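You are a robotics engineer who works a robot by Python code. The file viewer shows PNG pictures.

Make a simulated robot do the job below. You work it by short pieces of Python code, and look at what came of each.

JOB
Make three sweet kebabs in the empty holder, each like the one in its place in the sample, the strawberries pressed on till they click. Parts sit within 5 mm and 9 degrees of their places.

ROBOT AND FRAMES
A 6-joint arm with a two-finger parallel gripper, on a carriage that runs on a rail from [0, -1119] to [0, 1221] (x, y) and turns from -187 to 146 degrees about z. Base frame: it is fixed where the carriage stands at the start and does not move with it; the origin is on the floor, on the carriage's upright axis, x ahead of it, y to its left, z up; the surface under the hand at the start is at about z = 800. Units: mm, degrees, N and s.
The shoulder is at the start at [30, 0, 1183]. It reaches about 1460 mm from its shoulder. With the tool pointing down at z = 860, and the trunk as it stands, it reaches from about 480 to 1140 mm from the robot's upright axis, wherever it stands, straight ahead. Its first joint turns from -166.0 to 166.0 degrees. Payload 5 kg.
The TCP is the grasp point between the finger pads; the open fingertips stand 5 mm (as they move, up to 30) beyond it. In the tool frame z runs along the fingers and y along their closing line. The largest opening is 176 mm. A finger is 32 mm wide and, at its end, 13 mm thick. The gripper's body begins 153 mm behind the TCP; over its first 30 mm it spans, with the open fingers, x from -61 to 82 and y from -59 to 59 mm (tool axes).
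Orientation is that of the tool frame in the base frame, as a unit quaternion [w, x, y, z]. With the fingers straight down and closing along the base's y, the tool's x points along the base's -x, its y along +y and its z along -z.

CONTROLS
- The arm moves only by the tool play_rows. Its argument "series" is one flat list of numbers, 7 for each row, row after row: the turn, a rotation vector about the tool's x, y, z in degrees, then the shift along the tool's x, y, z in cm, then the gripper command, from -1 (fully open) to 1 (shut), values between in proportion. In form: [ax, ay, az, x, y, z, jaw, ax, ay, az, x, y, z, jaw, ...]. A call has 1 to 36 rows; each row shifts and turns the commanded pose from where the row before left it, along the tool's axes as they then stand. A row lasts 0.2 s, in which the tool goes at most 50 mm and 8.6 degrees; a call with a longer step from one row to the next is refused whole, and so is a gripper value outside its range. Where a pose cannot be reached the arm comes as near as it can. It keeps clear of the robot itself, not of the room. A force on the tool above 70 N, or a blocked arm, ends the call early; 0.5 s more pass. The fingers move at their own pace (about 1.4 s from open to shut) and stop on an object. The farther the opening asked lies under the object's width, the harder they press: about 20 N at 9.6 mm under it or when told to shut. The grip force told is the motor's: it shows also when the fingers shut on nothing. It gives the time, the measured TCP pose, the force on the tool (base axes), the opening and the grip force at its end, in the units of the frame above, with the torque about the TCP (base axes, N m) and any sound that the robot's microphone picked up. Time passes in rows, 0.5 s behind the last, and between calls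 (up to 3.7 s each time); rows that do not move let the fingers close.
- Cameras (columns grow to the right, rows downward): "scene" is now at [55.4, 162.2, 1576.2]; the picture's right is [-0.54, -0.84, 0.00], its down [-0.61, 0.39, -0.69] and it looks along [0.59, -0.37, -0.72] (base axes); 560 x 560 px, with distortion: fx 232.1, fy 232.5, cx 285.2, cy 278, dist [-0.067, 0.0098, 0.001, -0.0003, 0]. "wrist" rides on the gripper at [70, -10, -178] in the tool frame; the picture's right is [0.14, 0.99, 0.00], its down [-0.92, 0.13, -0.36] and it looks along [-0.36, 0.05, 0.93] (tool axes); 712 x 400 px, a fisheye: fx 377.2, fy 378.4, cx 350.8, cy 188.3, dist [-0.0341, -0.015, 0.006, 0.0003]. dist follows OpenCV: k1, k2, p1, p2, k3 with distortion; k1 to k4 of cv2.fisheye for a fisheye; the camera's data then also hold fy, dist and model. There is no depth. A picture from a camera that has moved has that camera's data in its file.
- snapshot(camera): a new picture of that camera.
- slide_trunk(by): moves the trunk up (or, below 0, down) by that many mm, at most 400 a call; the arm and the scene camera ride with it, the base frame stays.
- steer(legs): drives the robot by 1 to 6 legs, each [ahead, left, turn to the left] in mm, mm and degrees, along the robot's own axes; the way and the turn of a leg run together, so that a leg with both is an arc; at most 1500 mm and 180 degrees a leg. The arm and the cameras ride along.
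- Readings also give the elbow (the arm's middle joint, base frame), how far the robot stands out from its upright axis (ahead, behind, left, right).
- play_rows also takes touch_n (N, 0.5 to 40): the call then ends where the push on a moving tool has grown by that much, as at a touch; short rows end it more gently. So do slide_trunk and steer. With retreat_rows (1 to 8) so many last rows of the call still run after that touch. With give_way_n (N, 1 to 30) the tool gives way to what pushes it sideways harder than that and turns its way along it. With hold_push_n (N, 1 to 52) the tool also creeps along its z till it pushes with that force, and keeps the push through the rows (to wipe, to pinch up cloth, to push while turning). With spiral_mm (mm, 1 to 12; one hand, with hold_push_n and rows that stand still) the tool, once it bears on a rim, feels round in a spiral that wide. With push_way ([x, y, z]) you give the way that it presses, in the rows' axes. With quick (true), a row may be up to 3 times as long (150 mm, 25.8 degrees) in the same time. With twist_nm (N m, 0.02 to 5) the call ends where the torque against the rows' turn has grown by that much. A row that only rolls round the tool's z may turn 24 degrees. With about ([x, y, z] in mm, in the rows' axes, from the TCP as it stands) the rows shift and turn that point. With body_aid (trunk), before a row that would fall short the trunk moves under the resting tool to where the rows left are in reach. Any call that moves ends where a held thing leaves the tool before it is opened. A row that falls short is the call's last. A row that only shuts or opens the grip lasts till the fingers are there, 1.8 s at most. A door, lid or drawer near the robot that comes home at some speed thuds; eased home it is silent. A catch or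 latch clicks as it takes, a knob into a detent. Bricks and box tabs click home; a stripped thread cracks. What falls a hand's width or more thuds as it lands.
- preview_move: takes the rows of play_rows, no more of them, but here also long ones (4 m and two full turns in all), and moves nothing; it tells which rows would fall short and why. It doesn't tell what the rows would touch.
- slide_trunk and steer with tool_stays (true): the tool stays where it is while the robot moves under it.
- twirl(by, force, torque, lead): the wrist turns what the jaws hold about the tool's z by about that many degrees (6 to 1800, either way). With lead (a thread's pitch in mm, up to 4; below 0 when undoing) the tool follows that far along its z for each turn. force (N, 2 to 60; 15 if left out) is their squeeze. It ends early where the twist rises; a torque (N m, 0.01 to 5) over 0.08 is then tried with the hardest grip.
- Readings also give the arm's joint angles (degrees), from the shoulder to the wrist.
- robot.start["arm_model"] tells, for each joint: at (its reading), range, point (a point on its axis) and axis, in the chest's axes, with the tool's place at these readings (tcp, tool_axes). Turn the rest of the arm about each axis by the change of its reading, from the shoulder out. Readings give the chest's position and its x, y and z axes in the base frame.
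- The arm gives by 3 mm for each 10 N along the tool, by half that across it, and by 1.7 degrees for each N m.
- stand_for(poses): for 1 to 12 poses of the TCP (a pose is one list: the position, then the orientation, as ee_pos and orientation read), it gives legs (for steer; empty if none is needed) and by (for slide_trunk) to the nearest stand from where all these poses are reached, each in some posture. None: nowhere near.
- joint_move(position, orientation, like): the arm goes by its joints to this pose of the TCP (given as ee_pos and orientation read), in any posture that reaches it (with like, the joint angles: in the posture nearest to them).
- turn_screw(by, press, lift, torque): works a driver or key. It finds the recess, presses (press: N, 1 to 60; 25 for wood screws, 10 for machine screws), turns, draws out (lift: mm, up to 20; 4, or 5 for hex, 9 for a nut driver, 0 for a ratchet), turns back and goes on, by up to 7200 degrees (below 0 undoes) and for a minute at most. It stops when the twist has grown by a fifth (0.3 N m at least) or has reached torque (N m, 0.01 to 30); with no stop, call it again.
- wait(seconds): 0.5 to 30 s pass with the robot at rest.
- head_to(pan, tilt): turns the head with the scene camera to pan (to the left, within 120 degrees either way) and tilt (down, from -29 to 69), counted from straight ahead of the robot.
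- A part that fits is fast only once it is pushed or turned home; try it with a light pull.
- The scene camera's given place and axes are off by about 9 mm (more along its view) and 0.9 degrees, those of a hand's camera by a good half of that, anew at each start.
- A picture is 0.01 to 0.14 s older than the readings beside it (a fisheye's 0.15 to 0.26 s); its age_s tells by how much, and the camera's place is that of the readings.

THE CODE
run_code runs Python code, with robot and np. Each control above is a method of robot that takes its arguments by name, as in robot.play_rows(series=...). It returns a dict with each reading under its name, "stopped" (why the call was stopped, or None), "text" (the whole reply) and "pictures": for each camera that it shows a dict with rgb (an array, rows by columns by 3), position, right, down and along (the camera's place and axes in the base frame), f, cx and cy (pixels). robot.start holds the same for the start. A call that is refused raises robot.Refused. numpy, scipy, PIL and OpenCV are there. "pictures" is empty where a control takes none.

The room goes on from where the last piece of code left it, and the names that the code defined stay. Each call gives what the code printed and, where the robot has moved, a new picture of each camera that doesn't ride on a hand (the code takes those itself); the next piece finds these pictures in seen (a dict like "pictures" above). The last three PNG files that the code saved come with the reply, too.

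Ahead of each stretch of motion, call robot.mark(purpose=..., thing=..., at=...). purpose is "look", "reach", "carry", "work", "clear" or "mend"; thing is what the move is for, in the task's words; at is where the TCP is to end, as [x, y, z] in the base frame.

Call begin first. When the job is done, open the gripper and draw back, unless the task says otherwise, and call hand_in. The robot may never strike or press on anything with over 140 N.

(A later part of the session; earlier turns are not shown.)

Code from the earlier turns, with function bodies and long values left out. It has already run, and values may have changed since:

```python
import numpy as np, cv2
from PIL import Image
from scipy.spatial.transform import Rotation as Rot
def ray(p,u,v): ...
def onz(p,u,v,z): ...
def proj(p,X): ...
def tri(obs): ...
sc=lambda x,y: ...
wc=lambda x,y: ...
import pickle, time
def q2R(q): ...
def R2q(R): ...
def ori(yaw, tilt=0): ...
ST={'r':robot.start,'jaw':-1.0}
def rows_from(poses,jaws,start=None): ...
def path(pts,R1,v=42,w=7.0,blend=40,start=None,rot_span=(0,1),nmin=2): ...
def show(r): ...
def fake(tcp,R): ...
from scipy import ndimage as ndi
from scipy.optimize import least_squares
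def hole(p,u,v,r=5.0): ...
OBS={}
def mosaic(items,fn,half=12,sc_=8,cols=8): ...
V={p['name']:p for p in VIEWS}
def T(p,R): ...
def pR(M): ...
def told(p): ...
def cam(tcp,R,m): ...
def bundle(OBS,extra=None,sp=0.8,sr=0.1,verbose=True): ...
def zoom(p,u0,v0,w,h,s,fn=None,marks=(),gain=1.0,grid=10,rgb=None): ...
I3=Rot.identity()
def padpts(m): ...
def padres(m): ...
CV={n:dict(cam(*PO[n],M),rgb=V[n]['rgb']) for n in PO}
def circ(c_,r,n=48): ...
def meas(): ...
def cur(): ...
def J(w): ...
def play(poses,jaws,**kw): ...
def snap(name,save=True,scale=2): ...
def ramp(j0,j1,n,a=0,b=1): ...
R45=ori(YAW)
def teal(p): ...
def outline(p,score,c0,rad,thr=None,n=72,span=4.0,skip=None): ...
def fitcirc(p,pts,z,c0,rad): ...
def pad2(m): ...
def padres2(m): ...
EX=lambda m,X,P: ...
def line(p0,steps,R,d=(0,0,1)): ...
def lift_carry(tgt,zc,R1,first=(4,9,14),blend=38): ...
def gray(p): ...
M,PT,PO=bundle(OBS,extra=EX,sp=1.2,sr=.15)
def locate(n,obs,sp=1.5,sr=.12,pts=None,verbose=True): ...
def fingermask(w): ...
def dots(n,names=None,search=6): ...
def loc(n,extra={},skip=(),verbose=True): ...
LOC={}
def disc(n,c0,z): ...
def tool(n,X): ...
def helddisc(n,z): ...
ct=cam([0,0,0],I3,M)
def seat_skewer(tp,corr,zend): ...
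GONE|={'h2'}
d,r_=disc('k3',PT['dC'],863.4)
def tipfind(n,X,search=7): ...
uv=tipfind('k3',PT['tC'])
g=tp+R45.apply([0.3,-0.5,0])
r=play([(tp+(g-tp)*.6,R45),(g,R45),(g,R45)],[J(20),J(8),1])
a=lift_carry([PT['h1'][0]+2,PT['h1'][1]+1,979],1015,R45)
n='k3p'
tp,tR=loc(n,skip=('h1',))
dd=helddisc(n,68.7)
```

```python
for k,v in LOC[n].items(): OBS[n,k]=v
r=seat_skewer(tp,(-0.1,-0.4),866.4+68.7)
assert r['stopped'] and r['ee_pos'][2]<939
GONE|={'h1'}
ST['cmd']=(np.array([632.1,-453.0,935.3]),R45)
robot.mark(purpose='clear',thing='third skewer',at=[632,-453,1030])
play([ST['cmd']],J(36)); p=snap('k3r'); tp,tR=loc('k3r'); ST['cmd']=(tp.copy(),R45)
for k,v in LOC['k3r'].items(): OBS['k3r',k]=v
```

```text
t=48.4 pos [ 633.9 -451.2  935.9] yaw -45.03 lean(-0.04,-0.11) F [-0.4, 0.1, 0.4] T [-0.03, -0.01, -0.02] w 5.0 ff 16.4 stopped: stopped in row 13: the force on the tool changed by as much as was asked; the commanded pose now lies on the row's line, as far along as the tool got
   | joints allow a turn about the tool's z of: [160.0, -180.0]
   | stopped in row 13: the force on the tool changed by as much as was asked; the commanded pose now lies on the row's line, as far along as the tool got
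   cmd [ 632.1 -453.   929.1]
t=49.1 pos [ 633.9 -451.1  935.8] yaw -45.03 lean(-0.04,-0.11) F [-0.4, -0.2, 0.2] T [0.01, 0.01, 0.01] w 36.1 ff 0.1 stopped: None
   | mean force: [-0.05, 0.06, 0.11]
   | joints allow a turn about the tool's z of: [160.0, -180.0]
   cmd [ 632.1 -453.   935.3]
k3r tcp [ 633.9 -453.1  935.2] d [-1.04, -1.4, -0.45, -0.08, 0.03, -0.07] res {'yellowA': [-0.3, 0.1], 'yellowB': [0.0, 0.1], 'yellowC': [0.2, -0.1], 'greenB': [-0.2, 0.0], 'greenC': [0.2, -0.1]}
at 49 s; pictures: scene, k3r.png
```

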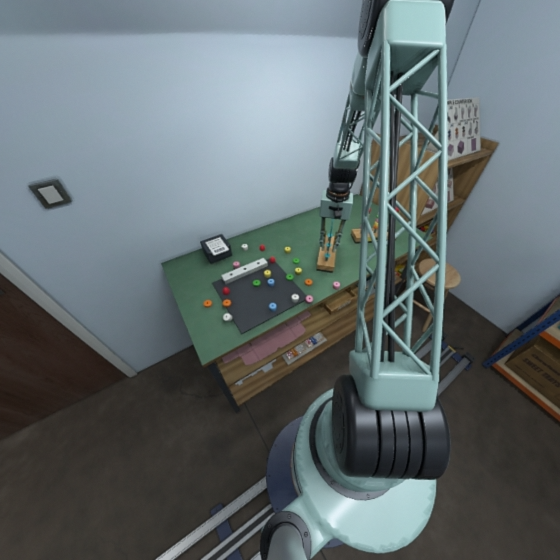

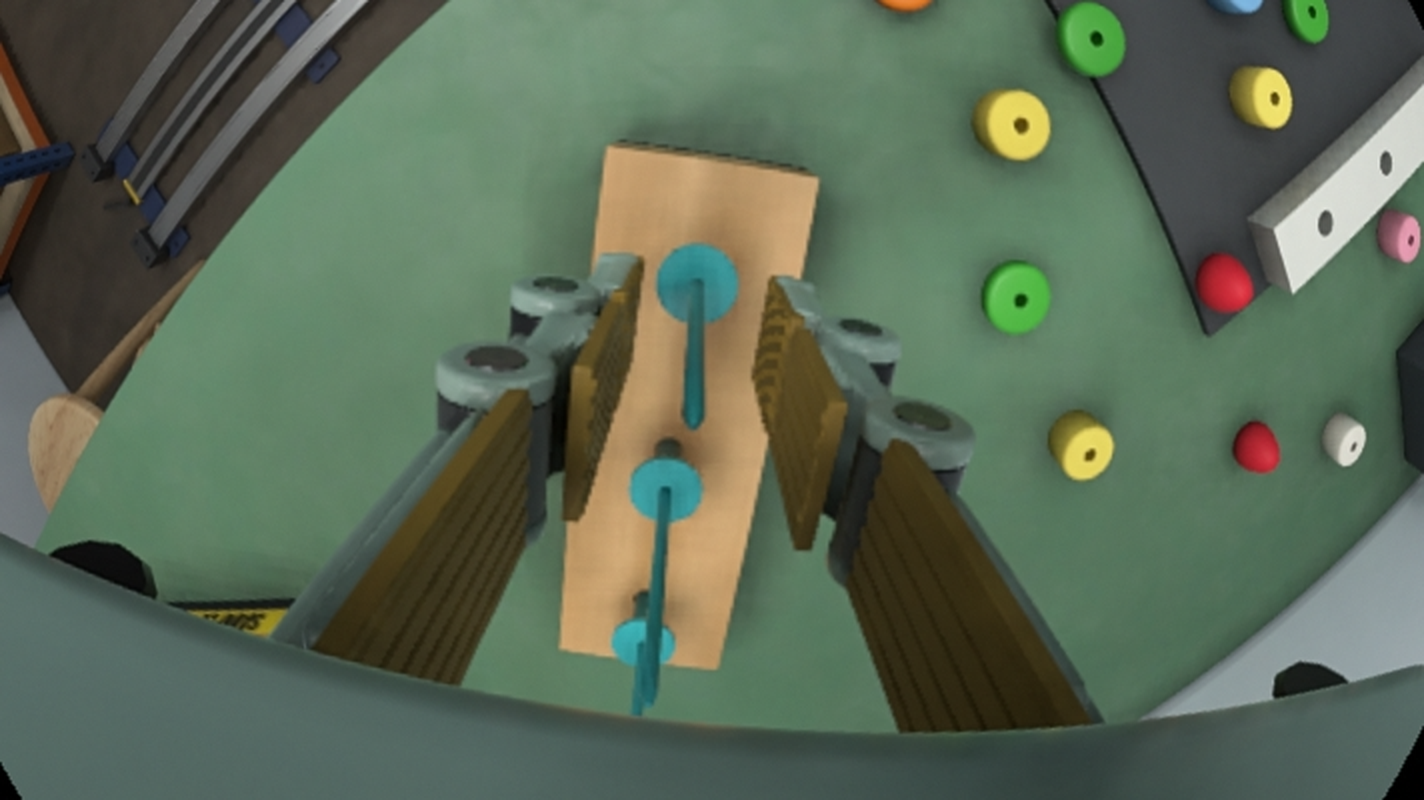

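```python
RECT={'hold':np.array([688.7,-510.9,836.3,-45.4,240,80.]),'samp':np.array([665,-835.6,836.3,-115.6,240,80.]),'stand':np.array([798.3,-99.8,826.8,89.9,221,41.])}
def rect_pts(r,side,t):
    c,s=np.cos(np.radians(r[3])),np.sin(np.radians(r[3])); a=np.array([c,s,0]); b=np.array([-s,c,0]); side=np.asarray(side); t=np.asarray(t)
    la=np.where(side<2,t,np.where(side==2,1,-1))*r[4]/2; lb=np.where(side<2,np.where(side==0,1,-1),t)*r[5]/2
    nrm=np.where(side[:,None]<2,np.where(side==0,1,-1)[:,None]*b,np.where(side==2,1,-1)[:,None]*a)
    tan=np.where(side[:,None]<2,a,b)
    return r[:3]+la[:,None]*a+lb[:,None]*b,nrm,tan
def edges(n,search=3.0):
    p=CV[n]; f=V[n]['rgb'].astype(float); fm=fingermask(V[n]['w']); out={}
    for name,r in RECT.items():
        side=np.r_[[0]*30,[1]*30,[2]*12,[3]*12]; t=np.r_[np.linspace(-.96,.96,30),np.linspace(-.96,.96,30),np.linspace(-.85,.85,12),np.linspace(-.85,.85,12)]
        X,N,Tn=rect_pts(r,side,t); ok=(X-p['position'])@p['along']>30
        q=proj(p,X); tq=proj(p,X+Tn)-q; tq/=np.linalg.norm(tq,axis=1)[:,None]; nq=np.c_[tq[:,1],-tq[:,0]]; nq*=np.sign(((proj(p,X+N)-q)*nq).sum(1))[:,None]
        res=[]
        for i in np.where(ok)[0]:
            u,v=q[i]
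            if not(8<u<703 and 6<v<393) or fm[int(v),int(u)] or np.hypot(u-351,v-188)>372: continue
            s=np.arange(-search-3,search+3.01,.25); P=q[i]+s[:,None,None]*nq[i]+np.array([-1,0,1])[None,:,None]*tq[i]
            col=np.stack([ndi.map_coordinates(f[...,c],[P[...,1],P[...,0]],order=1,mode='nearest').mean(1) for c in range(3)],1)
            pr=col[:,0]; g=-ndi.gaussian_filter1d(pr,2.5,order=1); j=12+g[12:-12].argmax()
            if j in(12,len(g)-13): continue
            ci,co=col[j-10],col[j+10]
            if ci[0]-co[0]<28: continue
            if name=='stand':
                if ci.max()-ci.min()>.13*ci.max(): continue
            elif not(.68<ci[1]/ci[0]<.88 and .42<ci[2]/ci[0]<.72): continue
            dj=.5*(g[j-1]-g[j+1])/(g[j-1]-2*g[j]+g[j+1]); res.append((side[i],t[i],*(q[i]+(s[j]+dj*.25)*nq[i]),*nq[i]))
        if res: out[name]=np.array(res)
    return out
def edge_res(c,E,RE):
    r=[]
    for name,e in E.items():
        X,_,_=rect_pts(RE[name],e[:,0].astype(int),e[:,1]); r.append(((proj(c,X)-e[:,2:4])*e[:,4:6]).sum(1))
    return np.concatenate(r) if r else np.zeros(0)
# further observations
o={k:hole(V['k1r'],*wc(*xy),r=r) for k,(xy,r) in dict(h2=((732,53),10.5),yellowB=((1177,134),4.2)).items()}; locate('k1r',o)
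for k,v in o.items(): OBS['k1r',k]=v
for nn,d in {'k3p':dict(eA=(1275,208),eB=(1336,153),eC=(1385,105)),'k3r':dict(eA=(1325,223),eB=(1385,162)),'k2p':dict(eA=(1300,76),eB=(1353,31)),'k2r':dict(eA=(1347,79),eB=(1397,33))}.items():
    for k,xy in d.items(): OBS[nn,'s'+k]=hole(V[nn],*wc(*xy),r=6.5)
for key in [k for k in OBS if k[1]=='mat1']: OBS.pop(key)
for key in [k for k in OBS if k[1][:2] in('st','hc','sc')]: OBS.pop(key)
EDG={n:edges(n,4) for n in PO if n!='k1i'}
def bundle2(sp=1.3,sr=.14):
    vs=sorted(EDG); cnt={}
    for n,k in OBS: cnt[k]=cnt.get(k,0)+1
    ks=sorted(k for k in cnt if cnt[k]>1); pri={n:told(V[n]) for n in vs}; rn=list(RECT)
    X0=[tri([(CV[n],*uv) for (n,kk),uv in OBS.items() if kk==k])[0] for k in ks]
    by={n:[(ks.index(k),uv) for (nn,k),uv in OBS.items() if nn==n and k in ks] for n in vs}
    def unpack(x):
        m=x[:6]; RE=dict(zip(rn,x[6:24].reshape(3,6))); d=x[24:24+6*len(vs)].reshape(-1,6); X=x[24+6*len(vs):].reshape(-1,3)
        return m,RE,d,X,{n:(pri[n][0]+d[i,:3],Rot.from_rotvec(d[i,3:],degrees=True)*pri[n][1]) for i,n in enumerate(vs)}
    def f(x):
        m,RE,d,X,P=unpack(x); r=[m[:3]/3.5,m[3:]/0.4,(d[:,:3]/sp).ravel(),(d[:,3:]/sr).ravel(),np.array(EX(m,0,0))]
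        for n in vs:
            c=cam(*P[n],m)
            if by[n]: i,uv=zip(*by[n]); r.append(((proj(c,X[list(i)])-np.array(uv))/.25).ravel())
            r.append(edge_res(c,EDG[n],RE)/.7)
        return np.concatenate(r)
    d0=[np.r_[PO[n][0]-pri[n][0],(PO[n][1]*pri[n][1].inv()).as_rotvec(degrees=True)] for n in vs]
    s=least_squares(f,np.r_[M,np.ravel([RECT[k] for k in rn]),np.ravel(d0),np.ravel(X0)],loss='soft_l1',f_scale=1.5,max_nfev=25,x_scale='jac')
    m,RE,d,X,P=unpack(s.x); print('mount',np.round(m,2).tolist(),'cost',s.cost)
    for i,n in enumerate(vs):
        c=cam(*P[n],m); e=edge_res(c,EDG[n],RE); ii,uv=zip(*by[n]); e2=proj(c,X[list(ii)])-np.array(uv)
        print(n,np.round(d[i],2).tolist(),'edges',len(e),'med %.2f'%np.median(np.abs(e)),'dots rms %.2f'%np.sqrt((e2**2).mean()))
    return m,RE,dict(zip(ks,X)),P
t0=time.time(); M,RECT,PT2,P2=bundle2(); PO.update(P2); PT.update(PT2); print(time.time()-t0)
for k in PO: CV[k]=dict(cam(*PO[k],M),rgb=V[k]['rgb'])
for k,x in RECT.items(): print(k,x)
for k,x in PT2.items(): print(k,x)
```

```text
k1r tcp [ 746.3 -568.1  935.1] d [-0.68, -1.57, -0.34, -0.03, 0.01, -0.1] res {'h2': [-0.0, -0.1], 'yellowB': [-0.1, 0.2]}
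mount [-6.49, 1.22, -3.95, -0.12, 0.28, -0.36] cost 208.34702218361707
k1 [0.12, 0.08, -0.57, -0.01, -0.04, 0.01] edges 91 med 0.10 dots rms 0.11
k1p [-0.48, -0.45, -0.81, 0.02, 0.02, -0.06] edges 65 med 0.16 dots rms 0.07
k1r [0.17, -0.61, 0.36, -0.07, 0.01, -0.07] edges 63 med 0.20 dots rms 0.02
k2 [-0.25, -0.05, -0.79, -0.05, 0.12, -0.03] edges 74 med 0.07 dots rms 0.05
k2p [-0.73, -1.09, 0.34, 0.23, -0.02, -0.06] edges 96 med 0.09 dots rms 0.05
k2r [0.2, -0.63, -0.05, -0.16, 0.05, -0.02] edges 68 med 0.08 dots rms 0.08
k3 [-0.29, -0.1, 0.95, -0.13, -0.03, 0.01] edges 38 med 0.04 dots rms 0.07
k3p [0.0, 0.1, 1.06, 0.09, 0.02, -0.0] edges 89 med 0.04 dots rms 0.05
k3r [-0.23, -0.46, -0.58, -0.13, -0.01, -0.04] edges 91 med 0.07 dots rms 0.05
w0 [-0.29, -0.05, 0.13, 0.04, -0.09, -0.03] edges 113 med 0.12 dots rms 0.16
w1 [3.68, 2.03, 0.03, -0.11, -0.33, 0.57] edges 71 med 0.23 dots rms 0.10
w2 [0.99, 0.57, -0.53, 0.14, 0.04, 0.37] edges 183 med 0.09 dots rms 0.09
w3 [-0.99, 1.32, 0.53, 0.14, -0.03, 0.04] edges 119 med 0.12 dots rms 0.06
16.549880027770996
hold [ 690.  -510.4  836.4  -45.4  240.4   80.1]
samp [ 666.8 -835.8  835.6 -116.   241.4   80.9]
stand [799.1 -99.8 828.8  90.  220.5  40.2]
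blue2 [ 667.3 -161.6  829. ]
dA [ 799.3 -169.5  864.5]
dB [799.3 -99.6 864.3]
dC [799.6 -29.6 864.4]
eA [ 799.8 -169.3  827.3]
eB [799.5 -98.9 827.5]
greenA [ 704.3 -108.7  816.8]
greenB [ 736.6 -348.6  808.8]
greenC [ 654.2 -254.7  816.8]
h1 [ 633.8 -453.4  836.2]
h2 [ 690.  -510.4  836.3]
h3 [ 746.2 -567.5  836.3]
orangeA [672.2  49.6 817. ]
orangeB [720.  118.1 808.7]
orangeC [ 587.7 -313.8  808.4]
pinkA [863.2 -82.8 820.8]
pinkC [ 500.8 -404.4  820.8]
seA [ 798.9 -170.   828.8]
seB [ 798.7 -100.5  829.1]
tA [ 799.8 -169.7  976. ]
tB [800.2 -99.3 974.7]
tC [799.6 -29.7 976.1]
whiteA [ 964.  -177.5  821.1]
whiteB [ 536.5 -202.6  828.8]
yellowA [ 723.2 -176.7  828.8]
yellowB [ 823.4 -354.9  821. ]
yellowC [ 666.1 -311.3  820.7]
at 49 s; pictures: none, as the robot has not moved
```

```python
ZT,ZM=796.8,804.8
PT['whiteC']=onz(CV['w1'],*OBS['w1','whiteC'],ZT+24); PT['blue1']=onz(CV['w1'],*OBS['w1','blue1'],ZM+24); PT['pinkC']=PT['pinkC']
print('whiteC',PT['whiteC'],onz(CV['w1'],*OBS['w1','whiteC'],ZM+24),'blue1',PT['blue1'])
print('pinkB',onz(CV['k3'],*OBS['k3','pinkB'],ZT+24),onz(CV['k3'],*OBS['k3','pinkB'],ZM+24),proj(CV['w1'],[onz(CV['k3'],*OBS['k3','pinkB'],ZT+24),onz(CV['k3'],*OBS['k3','pinkB'],ZM+24)]))
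def chroma(p,kind):
    f=p['rgb'].astype(float); s=f.sum(2)+20
    return {'red':(f[...,0]-f[...,1])/s,'orange':(f[...,0]-f[...,2])/s,'yellow':(f[...,0]+f[...,1]-2*f[...,2])/s,'pink':(f[...,0]-f[...,1])/s,'green':(2*f[...,1]-f[...,0]-f[...,2])/s,'white':f[...,0]/255}[kind]
for n,k in (('k1','yellowA'),('k2','greenA'),('w1','orangeC'),('w1','whiteB'),('w0','pinkA'),('w1','pinkC'),('w1','yellowC')):
    p=CV[n]; h=12 if k[0] in 'go' else 24; c0=PT[k]-[0,0,h/2]
    pts=outline(p,p['rgb'].astype(float).max(2),c0,15,thr=25,span=4); x,e=fitcirc(p,pts,c0[2],c0,15); print(n,k,x,round(e,2),len(pts))
def blob(n,u,v,kind='red',thr=.2):
    m=chroma(V[n],kind)>thr; lab,_=ndi.label(m); mm=lab==lab[int(v),int(u)]; cy,cx=ndi.center_of_mass(mm); return cx,cy
RED={'redA':{'w0':(954,123),'w1':(1118,331),'k3':(711,33)},'redB':{'w0':(472,160),'w1':(729,463),'w2':(1147,238),'k3p':(1178,264),'k3r':(1224,283),'k2r':(1256,128)},'redC':{'w0':(454,342),'w1':(734,597),'w2':(1171,380),'k1':(700,532),'k2':(590,603),'k1p':(1290,177),'k3r':(1256,447)}}
for k,d in RED.items():
    X,e=tri([(CV[n],*blob(n,*wc(*xy))) for n,xy in d.items()]); PT[k]=X; print(k,X,np.abs(e).max())
zoom(V['k1r'],325,190,45,35,10,'a.png'); 
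t=np.hstack([zoom(V[n],u-22,v-18,45,35,10,gain=1.3) for n,u,v in (('k2r',325,345),('k2r',344,208),('k3r',325,345),('k3r',346,208))])
t2=np.hstack([zoom(V[n],u-22,v-18,45,35,10,gain=1.3) for n,u,v in (('k2p',335,295),('k3r',612,142),('k1p',645,88),('k3r',628,224))])
Image.fromarray(np.vstack([t,t2])).save('a.png')
```

```text
whiteC [601.7  82.5 820.8] [600.9  76.4 828.8] blue1 [547.2 -99.2 828.8]
pinkB [ 495.3 -252.8  820.8] [ 502.3 -245.6  828.8] [[330.7  -9.9]
 [337.7  -5.8]]
k1 yellowA [ 722.2 -178.3   15.2] 0.05 72
k2 greenA [ 703.5 -109.5   16.1] 0.06 72
w1 orangeC [ 587.9 -314.2   16.4] 0.09 72
w1 whiteB [ 535.7 -201.7   15.3] 0.09 72
w0 pinkA [865.3 -82.4  15.1] 0.2 72
w1 pinkC [ 499.7 -407.3   15.2] 0.22 71
w1 yellowC [ 668.1 -312.8   15.1] 0.13 72
redA [730.3  27.  816.8] 0.4
redB [ 793.1 -245.6  816.4] 0.3
redC [ 909.6 -252.3  808.9] 0.6
at 49 s; pictures: a.png
```

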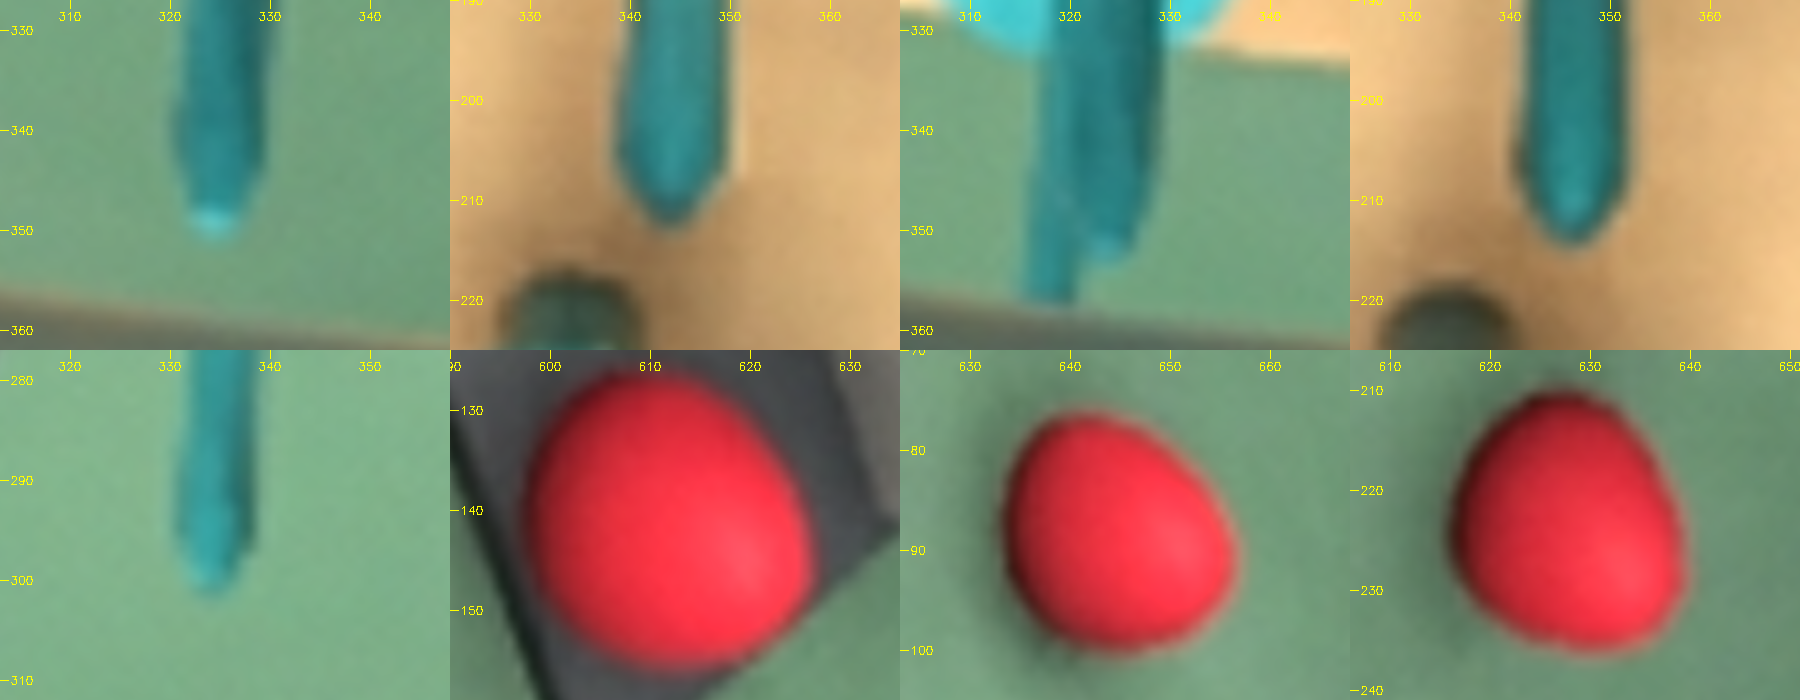

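```python
PT['pinkB']=onz(CV['k3'],*OBS['k3','pinkB'],ZT+24)
print(tri([(CV['k1r'],348.7,210.2),(CV['k2r'],324.3,349.3),(CV['k2p'],334.2,300.3)]))
print(tri([(CV['k2r'],344.0,210.4),(CV['k3r'],323.7,351.6)]))
for n,h in (('k1r','h3'),('k2r','h2'),('k3r','h1')): print(n,disc(n,PT[h],867.5))
for n in ('k1','k1p','k1r','k2','k2p','k2r','k3','k3p','k3r'): print(n,PO[n][0],np.round((PO[n][1]*R45.inv()).as_rotvec(degrees=True),2).tolist())
ITEMS=[k for k in PT if k[:3] in('yel','gre','ora','pin','whi','blu','red')]
def poly(r): 
    c,s=np.cos(np.radians(r[3])),np.sin(np.radians(r[3])); return np.array([r[:2]+a*r[4]/2*np.array([c,s])+b*r[5]/2*np.array([-s,c]) for a,b in((1,1),(1,-1),(-1,-1),(-1,1))],'f4')
def room(k,yaw,w=46):
    R=ori(yaw); P=np.array([PT[k][:2]+R.apply([x,s*y,0])[:2] for s in(-1,1) for x in np.linspace(-16,16,9) for y in np.linspace(w/2,w/2+17,5)])
    d=[(np.linalg.norm(P-PT[o][:2],axis=1).min()-16,o) for o in ITEMS if o!=k and o not in GONE]
    for o,r in RECT.items(): d.append((min(-cv2.pointPolygonTest(poly(r),tuple(map(float,q)),True) for q in P),o))
    return min(d)
for k in sorted(ITEMS): print(k,PT[k],[(y,round(float(room(k,y)[0])),room(k,y)[1]) for y in(-45,-15,-80)])
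```

```text
(array([ 746.2, -566.6,  980.7]), [array([ 0.1, -0.2]), array([-0.4, -0.4]), array([0.3, 0.4])])
(array([ 691. , -511.3,  978.6]), [array([1.1, 0.2]), array([-0.8, -0.1])])
k1r (array([ 746.4, -567. ,  867.5]), np.float64(13.959274048394837))
k2r (array([ 690.5, -510.9,  867.5]), np.float64(14.001026746801138))
k3r (array([ 634. , -453.2,  867.5]), np.float64(13.989224566246511))
k1 [ 801.1 -170.3  932.1] [-0.21, -0.09, -0.09]
k1p [ 742.1 -568.4  978.1] [-0.17, -0.12, -0.08]
k1r [ 747.1 -567.1  935.8] [-0.2, -0.01, -0.13]
k2 [800.  -98.1 932.5] [-0.19, 0.08, -0.12]
k2p [ 689.  -512.4  978. ] [-0.0, -0.08, -0.14]
k2r [ 691.8 -509.9  936.1] [-0.29, 0.02, -0.08]
k3 [799.7 -29.3 931.4] [-0.23, -0.02, -0.09]
k3p [ 633.1 -452.2  979.9] [-0.02, 0.05, -0.08]
k3r [ 634.7 -452.1  935. ] [-0.28, 0.01, -0.11]
blue1 [547.2 -99.2 828.8] [(-45, 48, 'whiteB'), (-15, 47, 'whiteB'), (-80, 68, 'whiteB')]
blue2 [ 667.3 -161.6  829. ] [(-45, 8, 'greenA'), (-15, 6, 'greenA'), (-80, -1, 'yellowA')]
greenA [ 704.3 -108.7  816.8] [(-45, 8, 'blue2'), (-15, 6, 'blue2'), (-80, 14, 'blue2')]
greenB [ 736.6 -348.6  808.8] [(-45, 37, 'yellowB'), (-15, 46, 'yellowC'), (-80, 24, 'yellowC')]
greenC [ 654.2 -254.7  816.8] [(-45, 16, 'yellowC'), (-15, -1, 'yellowC'), (-80, 31, 'yellowC')]
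orangeA [672.2  49.6 817. ] [(-45, 25, 'redA'), (-15, 24, 'orangeB'), (-80, 5, 'redA')]
orangeB [720.  118.1 808.7] [(-45, 26, 'orangeA'), (-15, 24, 'orangeA'), (-80, 31, 'orangeA')]
orangeC [ 587.7 -313.8  808.4] [(-45, 25, 'yellowC'), (-15, 32, 'greenC'), (-80, 22, 'yellowC')]
pinkA [863.2 -82.8 820.8] [(-45, 4, 'stand'), (-15, 18, 'stand'), (-80, 2, 'stand')]
pinkB [ 495.3 -252.8  820.8] [(-45, 9, 'whiteB'), (-15, 6, 'whiteB'), (-80, 12, 'whiteB')]
pinkC [ 500.8 -404.4  820.8] [(-45, 70, 'orangeC'), (-15, 67, 'orangeC'), (-80, 52, 'hold')]
redA [730.3  27.  816.8] [(-45, 25, 'orangeA'), (-15, 33, 'orangeB'), (-80, 5, 'orangeA')]
redB [ 793.1 -245.6  816.4] [(-45, -4, 'stand'), (-15, -7, 'stand'), (-80, 15, 'stand')]
redC [ 909.6 -252.3  808.9] [(-45, 35, 'whiteA'), (-15, 33, 'whiteA'), (-80, 39, 'whiteA')]
whiteA [ 964.  -177.5  821.1] [(-45, 35, 'redC'), (-15, 33, 'redC'), (-80, 39, 'redC')]
whiteB [ 536.5 -202.6  828.8] [(-45, 9, 'pinkB'), (-15, 6, 'pinkB'), (-80, 12, 'pinkB')]
whiteC [601.7  82.5 820.8] [(-45, 41, 'orangeA'), (-15, 45, 'orangeA'), (-80, 21, 'orangeA')]
yellowA [ 723.2 -176.7  828.8] [(-45, 16, 'stand'), (-15, 13, 'greenA'), (-80, -1, 'blue2')]
yellowB [ 823.4 -354.9  821. ] [(-45, 37, 'greenB'), (-15, 54, 'greenB'), (-80, 29, 'greenB')]
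yellowC [ 666.1 -311.3  820.7] [(-45, 16, 'greenC'), (-15, -1, 'greenC'), (-80, 22, 'orangeC')]
at 49 s; pictures: none, as the robot has not moved
```

```python
print('box',tri([(CV['w0'],*wc(728,436)),(CV['k1'],*wc(1078,391)),(CV['k2'],*wc(958,492))]),tri([(CV['w0'],*wc(863,453)),(CV['k1'],*wc(1215,287)),(CV['k2'],*wc(1087,390))]))
print([onz(CV['k1'],*wc(*xy),ZT) for xy in((1006,410),(1183,280))],tri([(CV['w0'],*wc(660,625)),(CV['k1'],*wc(1132,624))]))
SWEETS=[k for k in ITEMS if k[:3]!='red']
for k in('seA','seB'): pass
PT['seC']=np.array([798.7,-30.3,829.0])
def dots(n,search=6):
    p=CV[n]; g=V[n]['rgb'].astype(float).max(2); fm=fingermask(V[n]['w']); out={}
    for k in [k for k in SWEETS+['seA','seB'] if k not in GONE and k not in UNSURE]:
        X=PT[k]
        if (X-p['position'])@p['along']<50: continue
        u,v=proj(p,X)[0]; rad=6.2 if k[0]=='s' else 3.0
        q=proj(p,circ(X,rad,24)); rr=np.linalg.norm(q-[u,v],axis=1); r=rr.max()
        if not(r+5<u<706-r and r+5<v<394-r) or fm[int(v),int(u)] or rr.min()<1.15: continue
        d=ndi.gaussian_filter(g,r*.9)-ndi.gaussian_filter(g,r*.45)
        x0,y0=max(int(u)-search,0),max(int(v)-search,0); win=d[y0:int(v)+search+1,x0:int(u)+search+1]
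        j,i=np.unravel_index(win.argmax(),win.shape)
        if win.max()<6: continue
        out[k]=hole(V[n],x0+i,y0+j,r=r+1.0)
    return out
UNSURE={'whiteC','pinkB','blue1'}
def loc(n,sp=1.3,sr=.12):
    p0,R0=told(V[n]); po=lambda x:(p0+x[:3],Rot.from_rotvec(x[3:],degrees=True)*R0); x=np.zeros(6)
    for it,search in enumerate((5,2.5)):
        o=dots(n,search=(6,3)[it]); E=edges(n,search); X=np.array([PT[k] for k in o]).reshape(-1,3); U=np.array(list(o.values())).reshape(-1,2)
        def f(x):
            c=cam(*po(x),M); return np.r_[x[:3]/sp,x[3:]/sr,((proj(c,X)-U)/.25).ravel() if len(o) else [],edge_res(c,E,RECT)/.7]
        x=least_squares(f,x,loss='soft_l1',f_scale=1.5).x; s=least_squares(f,x,loss='cauchy',f_scale=2); x=s.x
        PO[n]=po(x); CV[n]=dict(cam(*PO[n],M),rgb=V[n]['rgb'])
    e=edge_res(CV[n],E,RECT); ed=np.linalg.norm(proj(CV[n],X)-U,axis=1) if len(o) else []
    print(n,'tcp',PO[n][0],'d',np.round(x,2).tolist(),'edges',{k:(len(v),'%.2f'%np.median(np.abs(edge_res(CV[n],{k:v},RECT)))) for k,v in E.items()},'dots',{k:round(float(a),1) for k,a in zip(o,ed)})
    return PO[n]
ZTIP=979.5; ZCOL=867.5; FT=30.3
TIP={3:np.array([746.0,-566.5,ZTIP]),2:onz(CV['k2r'],344.0,210.4,ZTIP),1:onz(CV['k3r'],346.3,212,ZTIP)}
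BASE={3:np.array([746.4,-567,ZCOL]),2:np.array([690.5,-510.9,ZCOL]),1:np.array([634,-453.2,ZCOL])}
STACK={1:[],2:[],3:[]}; print(TIP)
HT=lambda k:12 if k[:3] in('gre','ora') else 24
DIA=lambda k:32 if k[:3] in('gre','ora') else 30
def obstacles(skip=()):
    ob=[(k,PT[k][:2],16,PT[k][2]+(22 if k[:3]=='red' else 0)) for k in ITEMS if k not in GONE and k not in skip]
    for i in TIP:
        if i in skip: continue
        ob.append(('rod%d'%i,TIP[i][:2],3,ZTIP)); top=ZCOL+sum(HT(k) for k in STACK[i][:5])
        ob.append(('stack%d'%i,BASE[i][:2],16,1006 if len(STACK[i])==6 else top))
    for q in([699.5,-763.2],[665,-835.6],[630,-908]): ob.append(('sample',np.array(q),17,1006))
    return ob
def clearance(poses,w,held=0,skip=()):
    h=w/2; P=[[x,s*y,z] for s in(-1,1) for x in(-16,0,16) for y,z in((h,FT),(h+7,FT),(h+14,FT),(h,0),(h+20,0),(h+34,-15),(h+34,-70))]
    if held: P+=[[16*np.cos(t),16*np.sin(t),FT+held] for t in np.arange(0,6.2,.5)]+[[0,0,FT+held]]
    P=np.array(P); best=(1e9,None); ob=obstacles(skip); prev=cur()
    for p,R in poses:
        for f in(.25,.5,.75,1):
            Q=prev[0]+(p-prev[0])*f+R.apply(P)
            for name,c,r,top in ob:
                d=np.hypot(np.maximum(np.linalg.norm(Q[:,:2]-c,axis=1)-r,0),np.maximum(Q[:,2]-top,0)).min()
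                if d<best[0]: best=(round(float(d),1),name)
            for name,(pl,top) in BLK.items():
                d=min(np.hypot(max(-cv2.pointPolygonTest(pl,(float(q[0]),float(q[1])),True),0),max(q[2]-top,0)) for q in Q)
                if d<best[0]: best=(round(float(d),1),name)
        prev=(p,R)
    return best
BLK={k:(poly(r),r[2]) for k,r in RECT.items()}
```

```text
box (array([931.1, -71.1, 852.2]), [array([3.5, 3.9]), array([ 1. , -0.1]), array([-8.1, -0.9])]) (array([917.5,  -1.2, 872.4]), [array([0.2, 0.2]), array([-0. , -0.2]), array([-0.4,  0.2])])
[array([952.8, -97.3, 796.8]), array([953.9,  21.7, 796.8])] (array([1054.4,  -98.3,  873.2]), [array([ 0.7, -0.1]), array([-0.6,  0.7])])
{3: array([ 746. , -566.5,  979.5]), 2: array([ 690.4, -511.3,  979.5]), 1: array([ 634.1, -453. ,  979.5])}
at 49 s; pictures: none, as the robot has not moved
```

```python
BLK['printer']=(np.array([[912,-80],[950,-100],[1057,-100],[1057,24],[912,24]],'f4'),878)
WOPEN=46
def bottom(k): return PT[k][2]-HT(k)
def zgrasp(k):
    if k[:3]=='red': return PT[k][2]-12+2.5+FT
    return bottom(k)+(2.3 if HT(k)==12 else 6)+FT
def plan_reach(k,yaw,frm):
    p0,R0=cur(); t=np.r_[PT[k][:2],zgrasp(k)+13]; d=t[:2]-p0[:2]; L=np.linalg.norm(d); d/=L
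    zc=1056 if len(STACK[frm])<6 else 1075
    pts=[[*p0[:2],zc],[*(p0[:2]+d*min(100,L*.55)),zc],[*t[:2],t[2]+85],t]
    a=line(p0,[7],R0); return a+path(pts,ori(yaw),blend=[34,60,50],start=a[-1],rot_span=(.3,.85),v=44)
def reach(k,yaw,frm,thing,w=WOPEN):
    a=plan_reach(k,yaw,frm); rest=[x for x in a]
    c=clearance(a,w,skip=(k,frm)); up=[i for i,x in enumerate(a) if np.linalg.norm(x[0][:2]-cur()[0][:2])>3][0]
    print('rows',len(a),'clear',c,'leaves axis at z',a[up-1][0][2],a[up][0])
    assert c[0]>4
    robot.mark(purpose='reach',thing=thing,at=[float(x) for x in np.r_[PT[k][:2],zgrasp(k)].round()])
    play(a,J(w)); ST['yaw']=yaw; n=k+'_g'; snap(n,save=False); tp,tR=loc(n); ST['cmd']=(tp.copy(),ori(yaw))
    if k[:3]!='red':
        u,v=proj(CV[n],PT[k])[0]; uv=hole(V[n],u,v,r=9); uv=hole(V[n],*uv,r=7); X=onz(CV[n],*uv,PT[k][2]); print('sweet at',X,'map',PT[k],'tool',tool(n,X)); ST['obj']=X
        mk=[proj(CV[n],circ(X,3)),proj(CV[n],circ(X,DIA(k)/2))]
    else: mk=[]
    full=cv2.resize(V[n]['rgb'],(1068,600),interpolation=cv2.INTER_CUBIC); z=zoom(V[n],300,105,100,100,6,marks=mk)
    Image.fromarray(np.hstack([full,z])).save('v.png')
ST['cmd']=(PO['k3r'][0].copy(),R45)
reach('whiteA',-50,1,'white sweet for the right kebab')
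```

```text
rows 18 clear (28.6, 'printer') leaves axis at z 1031.5529833734802 [ 657.7 -432.9 1055.9]
t=53.4 pos [ 961.6 -176.5  848. ] yaw -49.95 lean(0.05,0.10) F [-0.8, -0.1, 0.4] T [0.01, -0.07, 0.02] w 46.1 ff 0.0 stopped: None
   | joints allow a turn about the tool's z of: [130.0, -210.0]
   cmd [ 964.  -177.5  846.4]
whiteA_g tcp [ 963.3 -177.4  848.2] d [-0.02, -0.11, 1.1, -0.0, 0.07, 0.01] edges {'stand': (8, '0.36')} dots {'greenB': 0.2, 'whiteA': 0.2, 'yellowB': 0.1}
sweet at [ 963.9 -177.6  821.1] map [ 964.  -177.5  821.1] tool [-0.6  0.3 27. ]
at 53 s; pictures: scene, v.png
```

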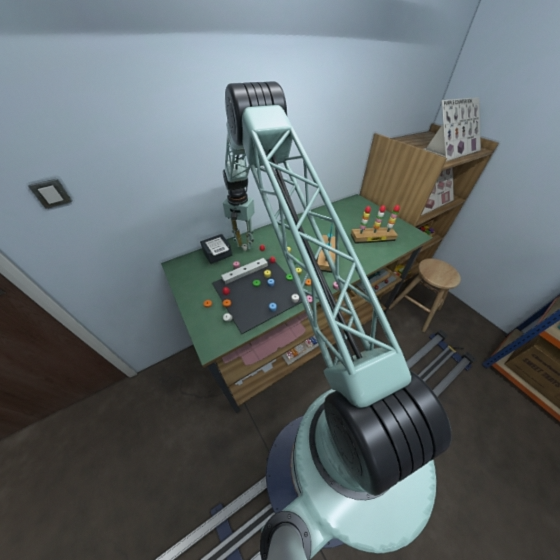

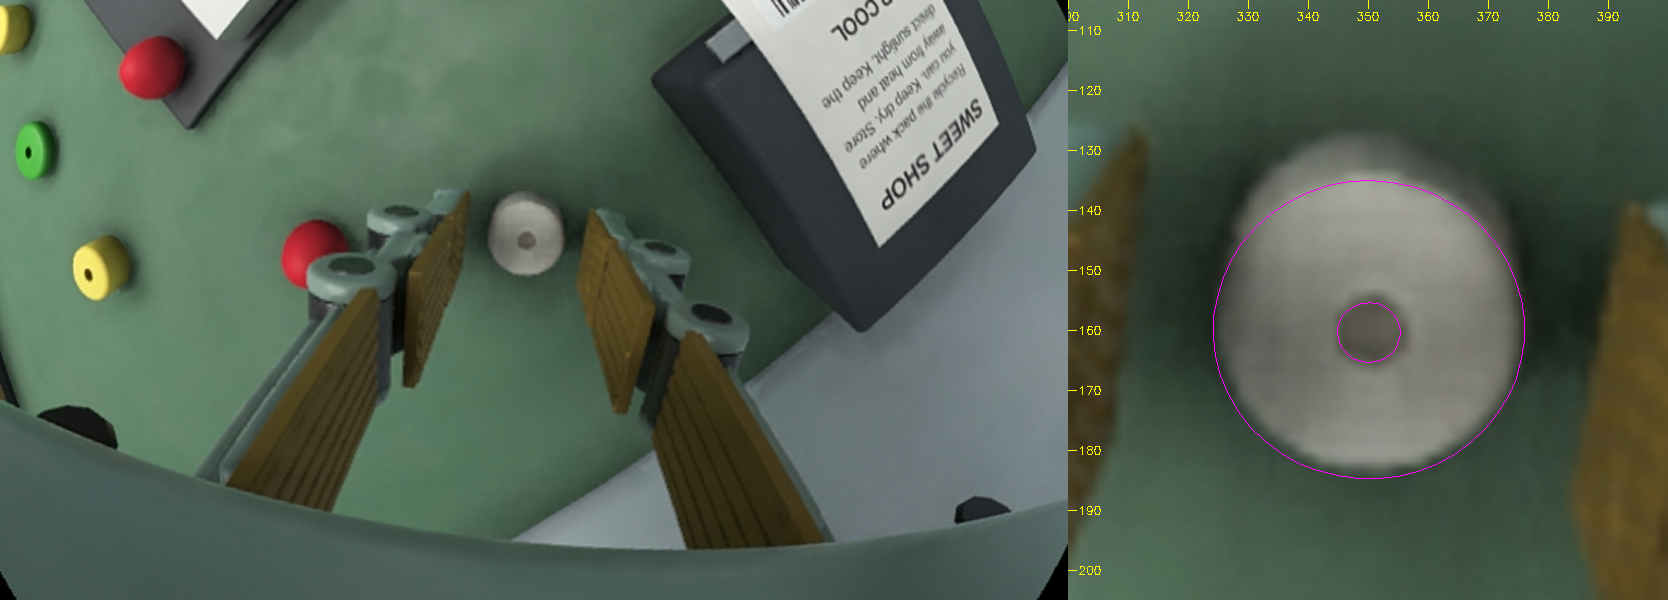

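```python
def grasp(k,under=7):
    p0,R0=cur(); X=ST['obj']; g=np.r_[X[:2],zgrasp(k)]; w=ST['r']['width']
    f=[(.8,.5),(1,.87),(1,1)]
    a=[(np.r_[p0[:2]+(g-p0)[:2]*u,p0[2]+(g-p0)[2]*v],R0) for u,v in f]+[(g,R0)]
    jw=J((DIA(k) if k[:3]!='red' else 29)-under)
    r=play(a,[ST['jaw']]*3+[jw]); ST['held']=k; GONE.add(k)
    n=k+'_c'; snap(n,save=False); 
    ST['ztop']=g[2]-PT[k][2]   # tool z of the held thing's top face
    return r
def plan_carry(k,i,zpre):
    p0,R0=cur(); t=np.r_[TIP[i][:2],zpre]; d=t[:2]-p0[:2]; L=np.linalg.norm(d); d/=L
    zc=zpre+(20 if max(len(s) for s in STACK.values())<6 else 28)
    pts=[[*p0[:2],p0[2]+85],[*(t[:2]-d*min(90,L*.5)),zc],[*t[:2],zc],t]
    a=line(p0,[5,12],R0); return a+path(pts,R45,blend=[45,60,22],start=a[-1],rot_span=(.15,.8),v=42)
def carry(k,i,thing,gap=10):
    zb=ST['ztop']+HT(k); a=plan_carry(k,i,ZTIP+gap+zb)
    c=clearance(a[3:],DIA(k),held=zb-FT,skip=(k,)); print('rows',len(a),'clear',c); assert c[0]>4
    seat=ZCOL+sum(HT(x) for x in STACK[i])
    robot.mark(purpose='carry',thing=thing,at=[float(x) for x in np.r_[BASE[i][:2],seat+zb].round()])
    r=play(a,ST['jaw']); n=k+'_p'; snap(n,save=False); tp,tR=loc(n); ST['cmd']=(tp.copy(),R45); aim(k,i,n)
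def aim(k,i,n):
    ct=dict(cam([0,0,0],I3,M),rgb=V[n]['rgb']); zt=ST['ztop']; u,v=proj(ct,[0,0,zt])[0]
    uv=hole(V[n],u,v,r=10); uv=hole(V[n],*uv,r=7.8); h=onz(ct,*uv,zt); t=tool(n,TIP[i])
    ST['corr']=t[:2]-h[:2]; ST['gap']=t[2]-zt-HT(k); print('hole in tool',h,'tip in tool',t,'corr',ST['corr'],'gap %.1f'%ST['gap'])
    mk=[proj(ct,circ(h,3.3)),proj(ct,circ(h,DIA(k)/2)),proj(CV[n],circ(BASE[i],14))]
    full=cv2.resize(V[n]['rgb'],(1068,600),interpolation=cv2.INTER_CUBIC); z=zoom(V[n],300,95,100,100,6,marks=mk)
    Image.fromarray(np.hstack([full,z])).save('v.png')
r=grasp('whiteA'); assert 24<r['width']<33 and r['finger_force']>4
carry('whiteA',3,'white sweet onto the right skewer')
```

```text
t=54.8 pos [ 963.9 -178.1  832.6] yaw -50.05 lean(0.15,0.06) F [0.0, 0.5, -0.2] T [-0.02, 0.0, -0.01] w 30.1 ff 12.1 stopped: None
   | joints allow a turn about the tool's z of: [130.0, -210.0]
   cmd [ 963.9 -177.6  833.4]
rows 17 clear (10.0, 'rod3')
t=58.7 pos [ 746.2 -568.  1023.4] yaw -45.18 lean(-0.09,-0.21) F [-0.6, -0.2, 0.9] T [-0.03, -0.04, 0.0] w 30.1 ff 12.2 stopped: None
   | joints allow a turn about the tool's z of: [160.0, -180.0]
   cmd [ 746.  -566.5 1025.8]
whiteA_p tcp [ 747.3 -567.2 1023.9] d [-0.29, 0.3, 0.77, 0.29, -0.04, 0.06] edges {'hold': (31, '0.13'), 'samp': (28, '0.20')} dots {'yellowB': 0.2}
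hole in tool [-0.  -0.2 12.3] tip in tool [ 1.4 -0.5 44.4] corr [ 1.4 -0.3] gap 8.1
at 59 s; pictures: scene, v.png
```

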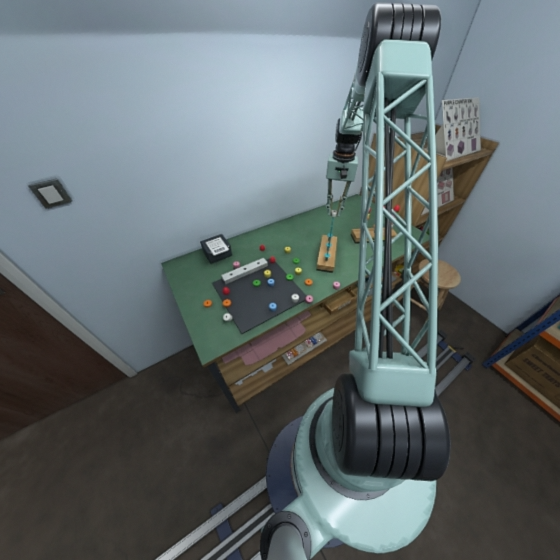

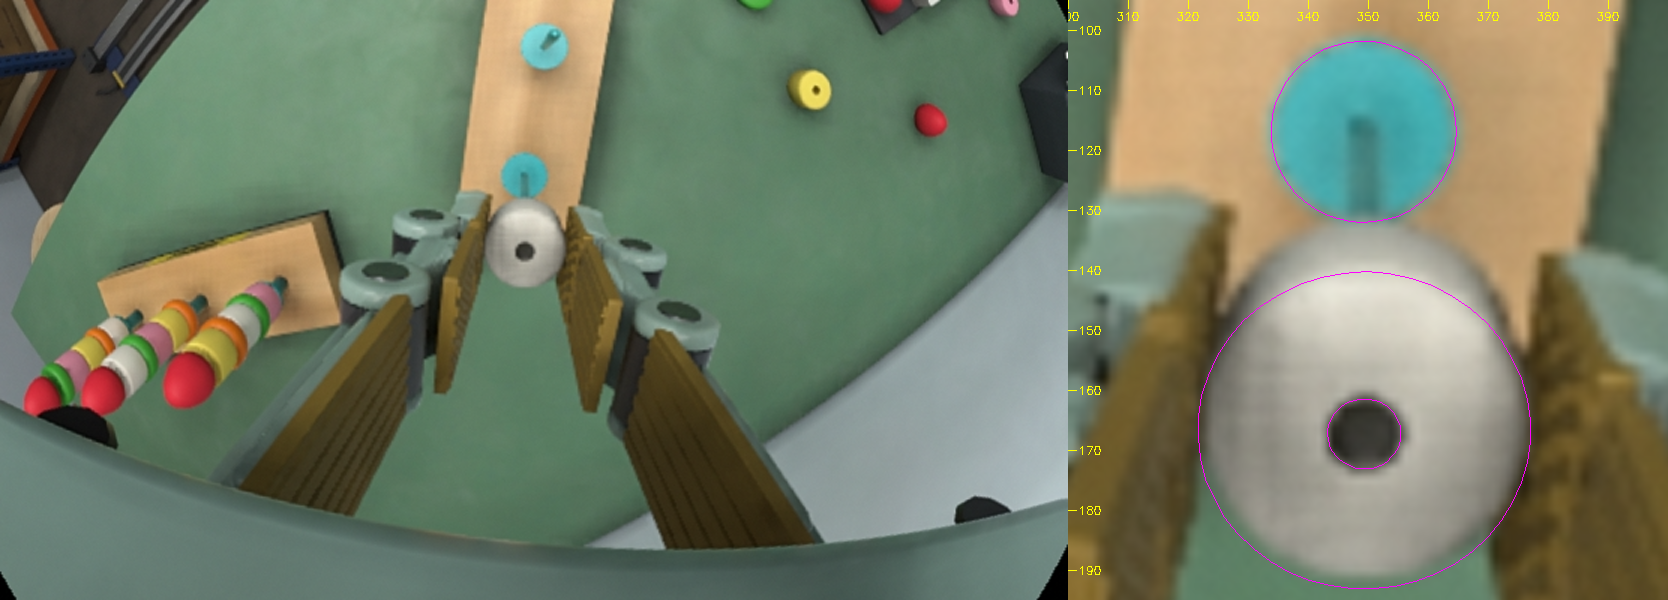

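```python
def enter(depth=13):
    p0,R0=cur(); g=p0+R45.apply([*ST['corr'],0]); G=ST['gap']
    a=[(p0+(g-p0)*.9-[0,0,(G-2)*.45],R45),(g-[0,0,G-2],R45)]+line(g-[0,0,G-2],[3,3,4,depth-8],R45,d=(0,0,-1))
    return play(a,ST['jaw'],touch_n=3.0)
r=enter(); p=snap('e')
```

```text
t=60.3 pos [ 743.7 -567.  1002.3] yaw -45.18 lean(-0.19,-0.17) F [0.4, -0.2, 0.7] T [-0.02, 0.02, -0.01] w 30.1 ff 12.2 stopped: None
   | joints allow a turn about the tool's z of: [160.0, -180.0]
   cmd [ 746.1 -566.4 1002.8]
at 60 s; pictures: scene, e.png
```

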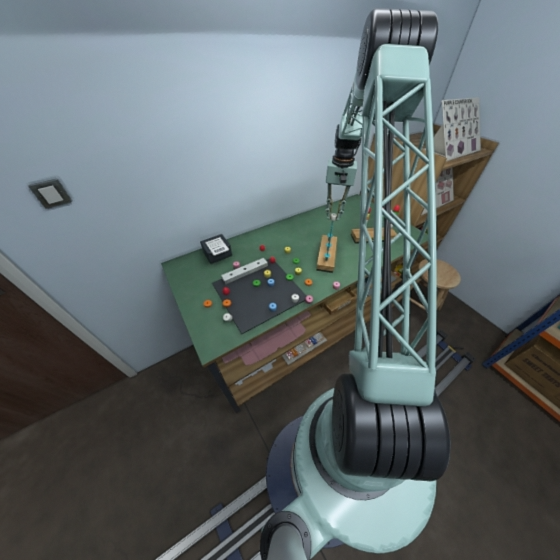

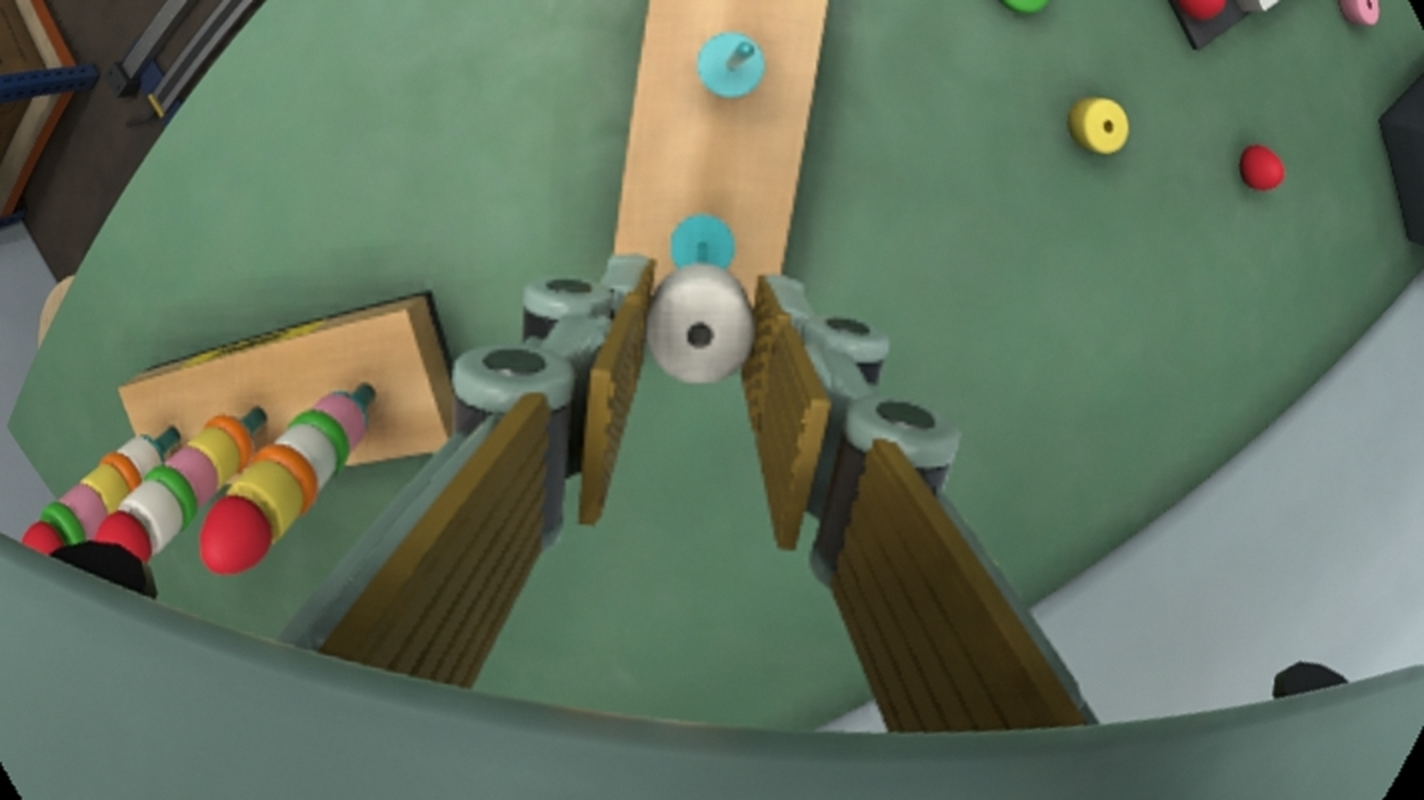

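```python
def findtip(n,i):
    """end of the rod in the picture: centre line from the sides, end from the fall of the teal"""
    p=CV[n]; s=teal(V[n]); X=TIP[i].copy(); ax=(TIP[i]-BASE[i])/(ZTIP-ZCOL)
    q=proj(p,X)[0]; d=q-proj(p,X-ax*10)[0]; d/=np.linalg.norm(d); e=np.array([-d[1],d[0]])
    A,B=np.meshgrid(np.arange(-16,16,.25),np.arange(-16,16.01,.25),indexing='ij'); P=q+A[...,None]*d+B[...,None]*e
    G=ndi.map_coordinates(s,[P[...,1],P[...,0]],order=1); a=A[:,0]; b=B[0]
    thr=.5*(np.percentile(G,96)+np.median(G[-12:])); m=G>thr; lab,k=ndi.label(m); sz=ndi.sum(m,lab,range(1,k+1)); m=lab==1+np.argmax(sz)
    end=a[np.where(m.any(1))[0].max()]; sel=m&(A>end-7); cb=B[sel].mean()
    return q+(end-2.3)*d+cb*e
def slide(k,i,wnext=WOPEN):
    n=k+'_e'; snap(n,save=False); tp,tR=loc(n); ST['cmd']=(tp.copy(),R45)
    zb=ST['ztop']+HT(k); seat=ZCOL+sum(HT(x) for x in STACK[i]); f=(seat+HT(k)/2-ZCOL)/(ZTIP-ZCOL)
    on=BASE[i]+(TIP[i]-BASE[i])*f; xy=on[:2]-R45.apply([*ST['hole'][:2],0])[:2]
    a=path([[*xy,seat+1.3+zb]],R45,v=26); a=a+[a[-1]]
    r=play(a+[a[-1]],[ST['jaw']]*len(a)+[J(wnext)]); STACK[i].append(k); after(k,i)
def after(k,i):
    n=k+'_r'; snap(n,save=False); tp,tR=loc(n); ST['cmd']=(tp.copy(),R45)
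    uv=findtip(n,i); X=onz(CV[n],*uv,ZTIP); print('tip',X,'was',TIP[i]); TIP[i]=X
    top=ZCOL+sum(HT(x) for x in STACK[i]); c=BASE[i]+(TIP[i]-BASE[i])*(top-ZCOL)/(ZTIP-ZCOL)
    full=cv2.resize(V[n]['rgb'],(1068,600),interpolation=cv2.INTER_CUBIC); z=zoom(V[n],290,120,120,150,4,marks=[uv,proj(CV[n],circ(c,DIA(k)/2))])
    Image.fromarray(np.hstack([full,z])).save('v.png')
print(findtip('k1r',3),findtip('k2r',2),findtip('k3r',1))
ST['hole']=np.array([0,-.2]); slide('whiteA',3)
```

```text
[348.3 210.3] [343.9 209.6] [346.2 211.4]
whiteA_e tcp [ 745.1 -566.5 1005.1] d [0.21, 0.22, 2.46, -0.1, 0.02, -0.03] edges {'hold': (29, '0.13'), 'samp': (35, '0.26')} dots {'yellowB': 0.0}
t=62.2 pos [ 744.9 -567.1  903.1] yaw -45.18 lean(-0.26,-0.02) F [0.0, -0.1, 0.5] T [0.01, -0.03, -0.04] w 45.5 ff 0.1 stopped: None
   | mean force: [0.05, 0.14, 0.14]
   | joints allow a turn about the tool's z of: [160.0, -180.0]
   cmd [ 746.5 -566.8  905.1]
whiteA_r tcp [ 746.5 -567.4  903.3] d [0.51, -0.82, -0.01, -0.06, 0.01, -0.04] edges {'hold': (27, '0.13'), 'samp': (37, '0.18')} dots {'yellowB': 0.1}
tip [ 747.1 -567.4  979.5] was [ 746.  -566.5  979.5]
at 62 s; pictures: scene, v.png
```

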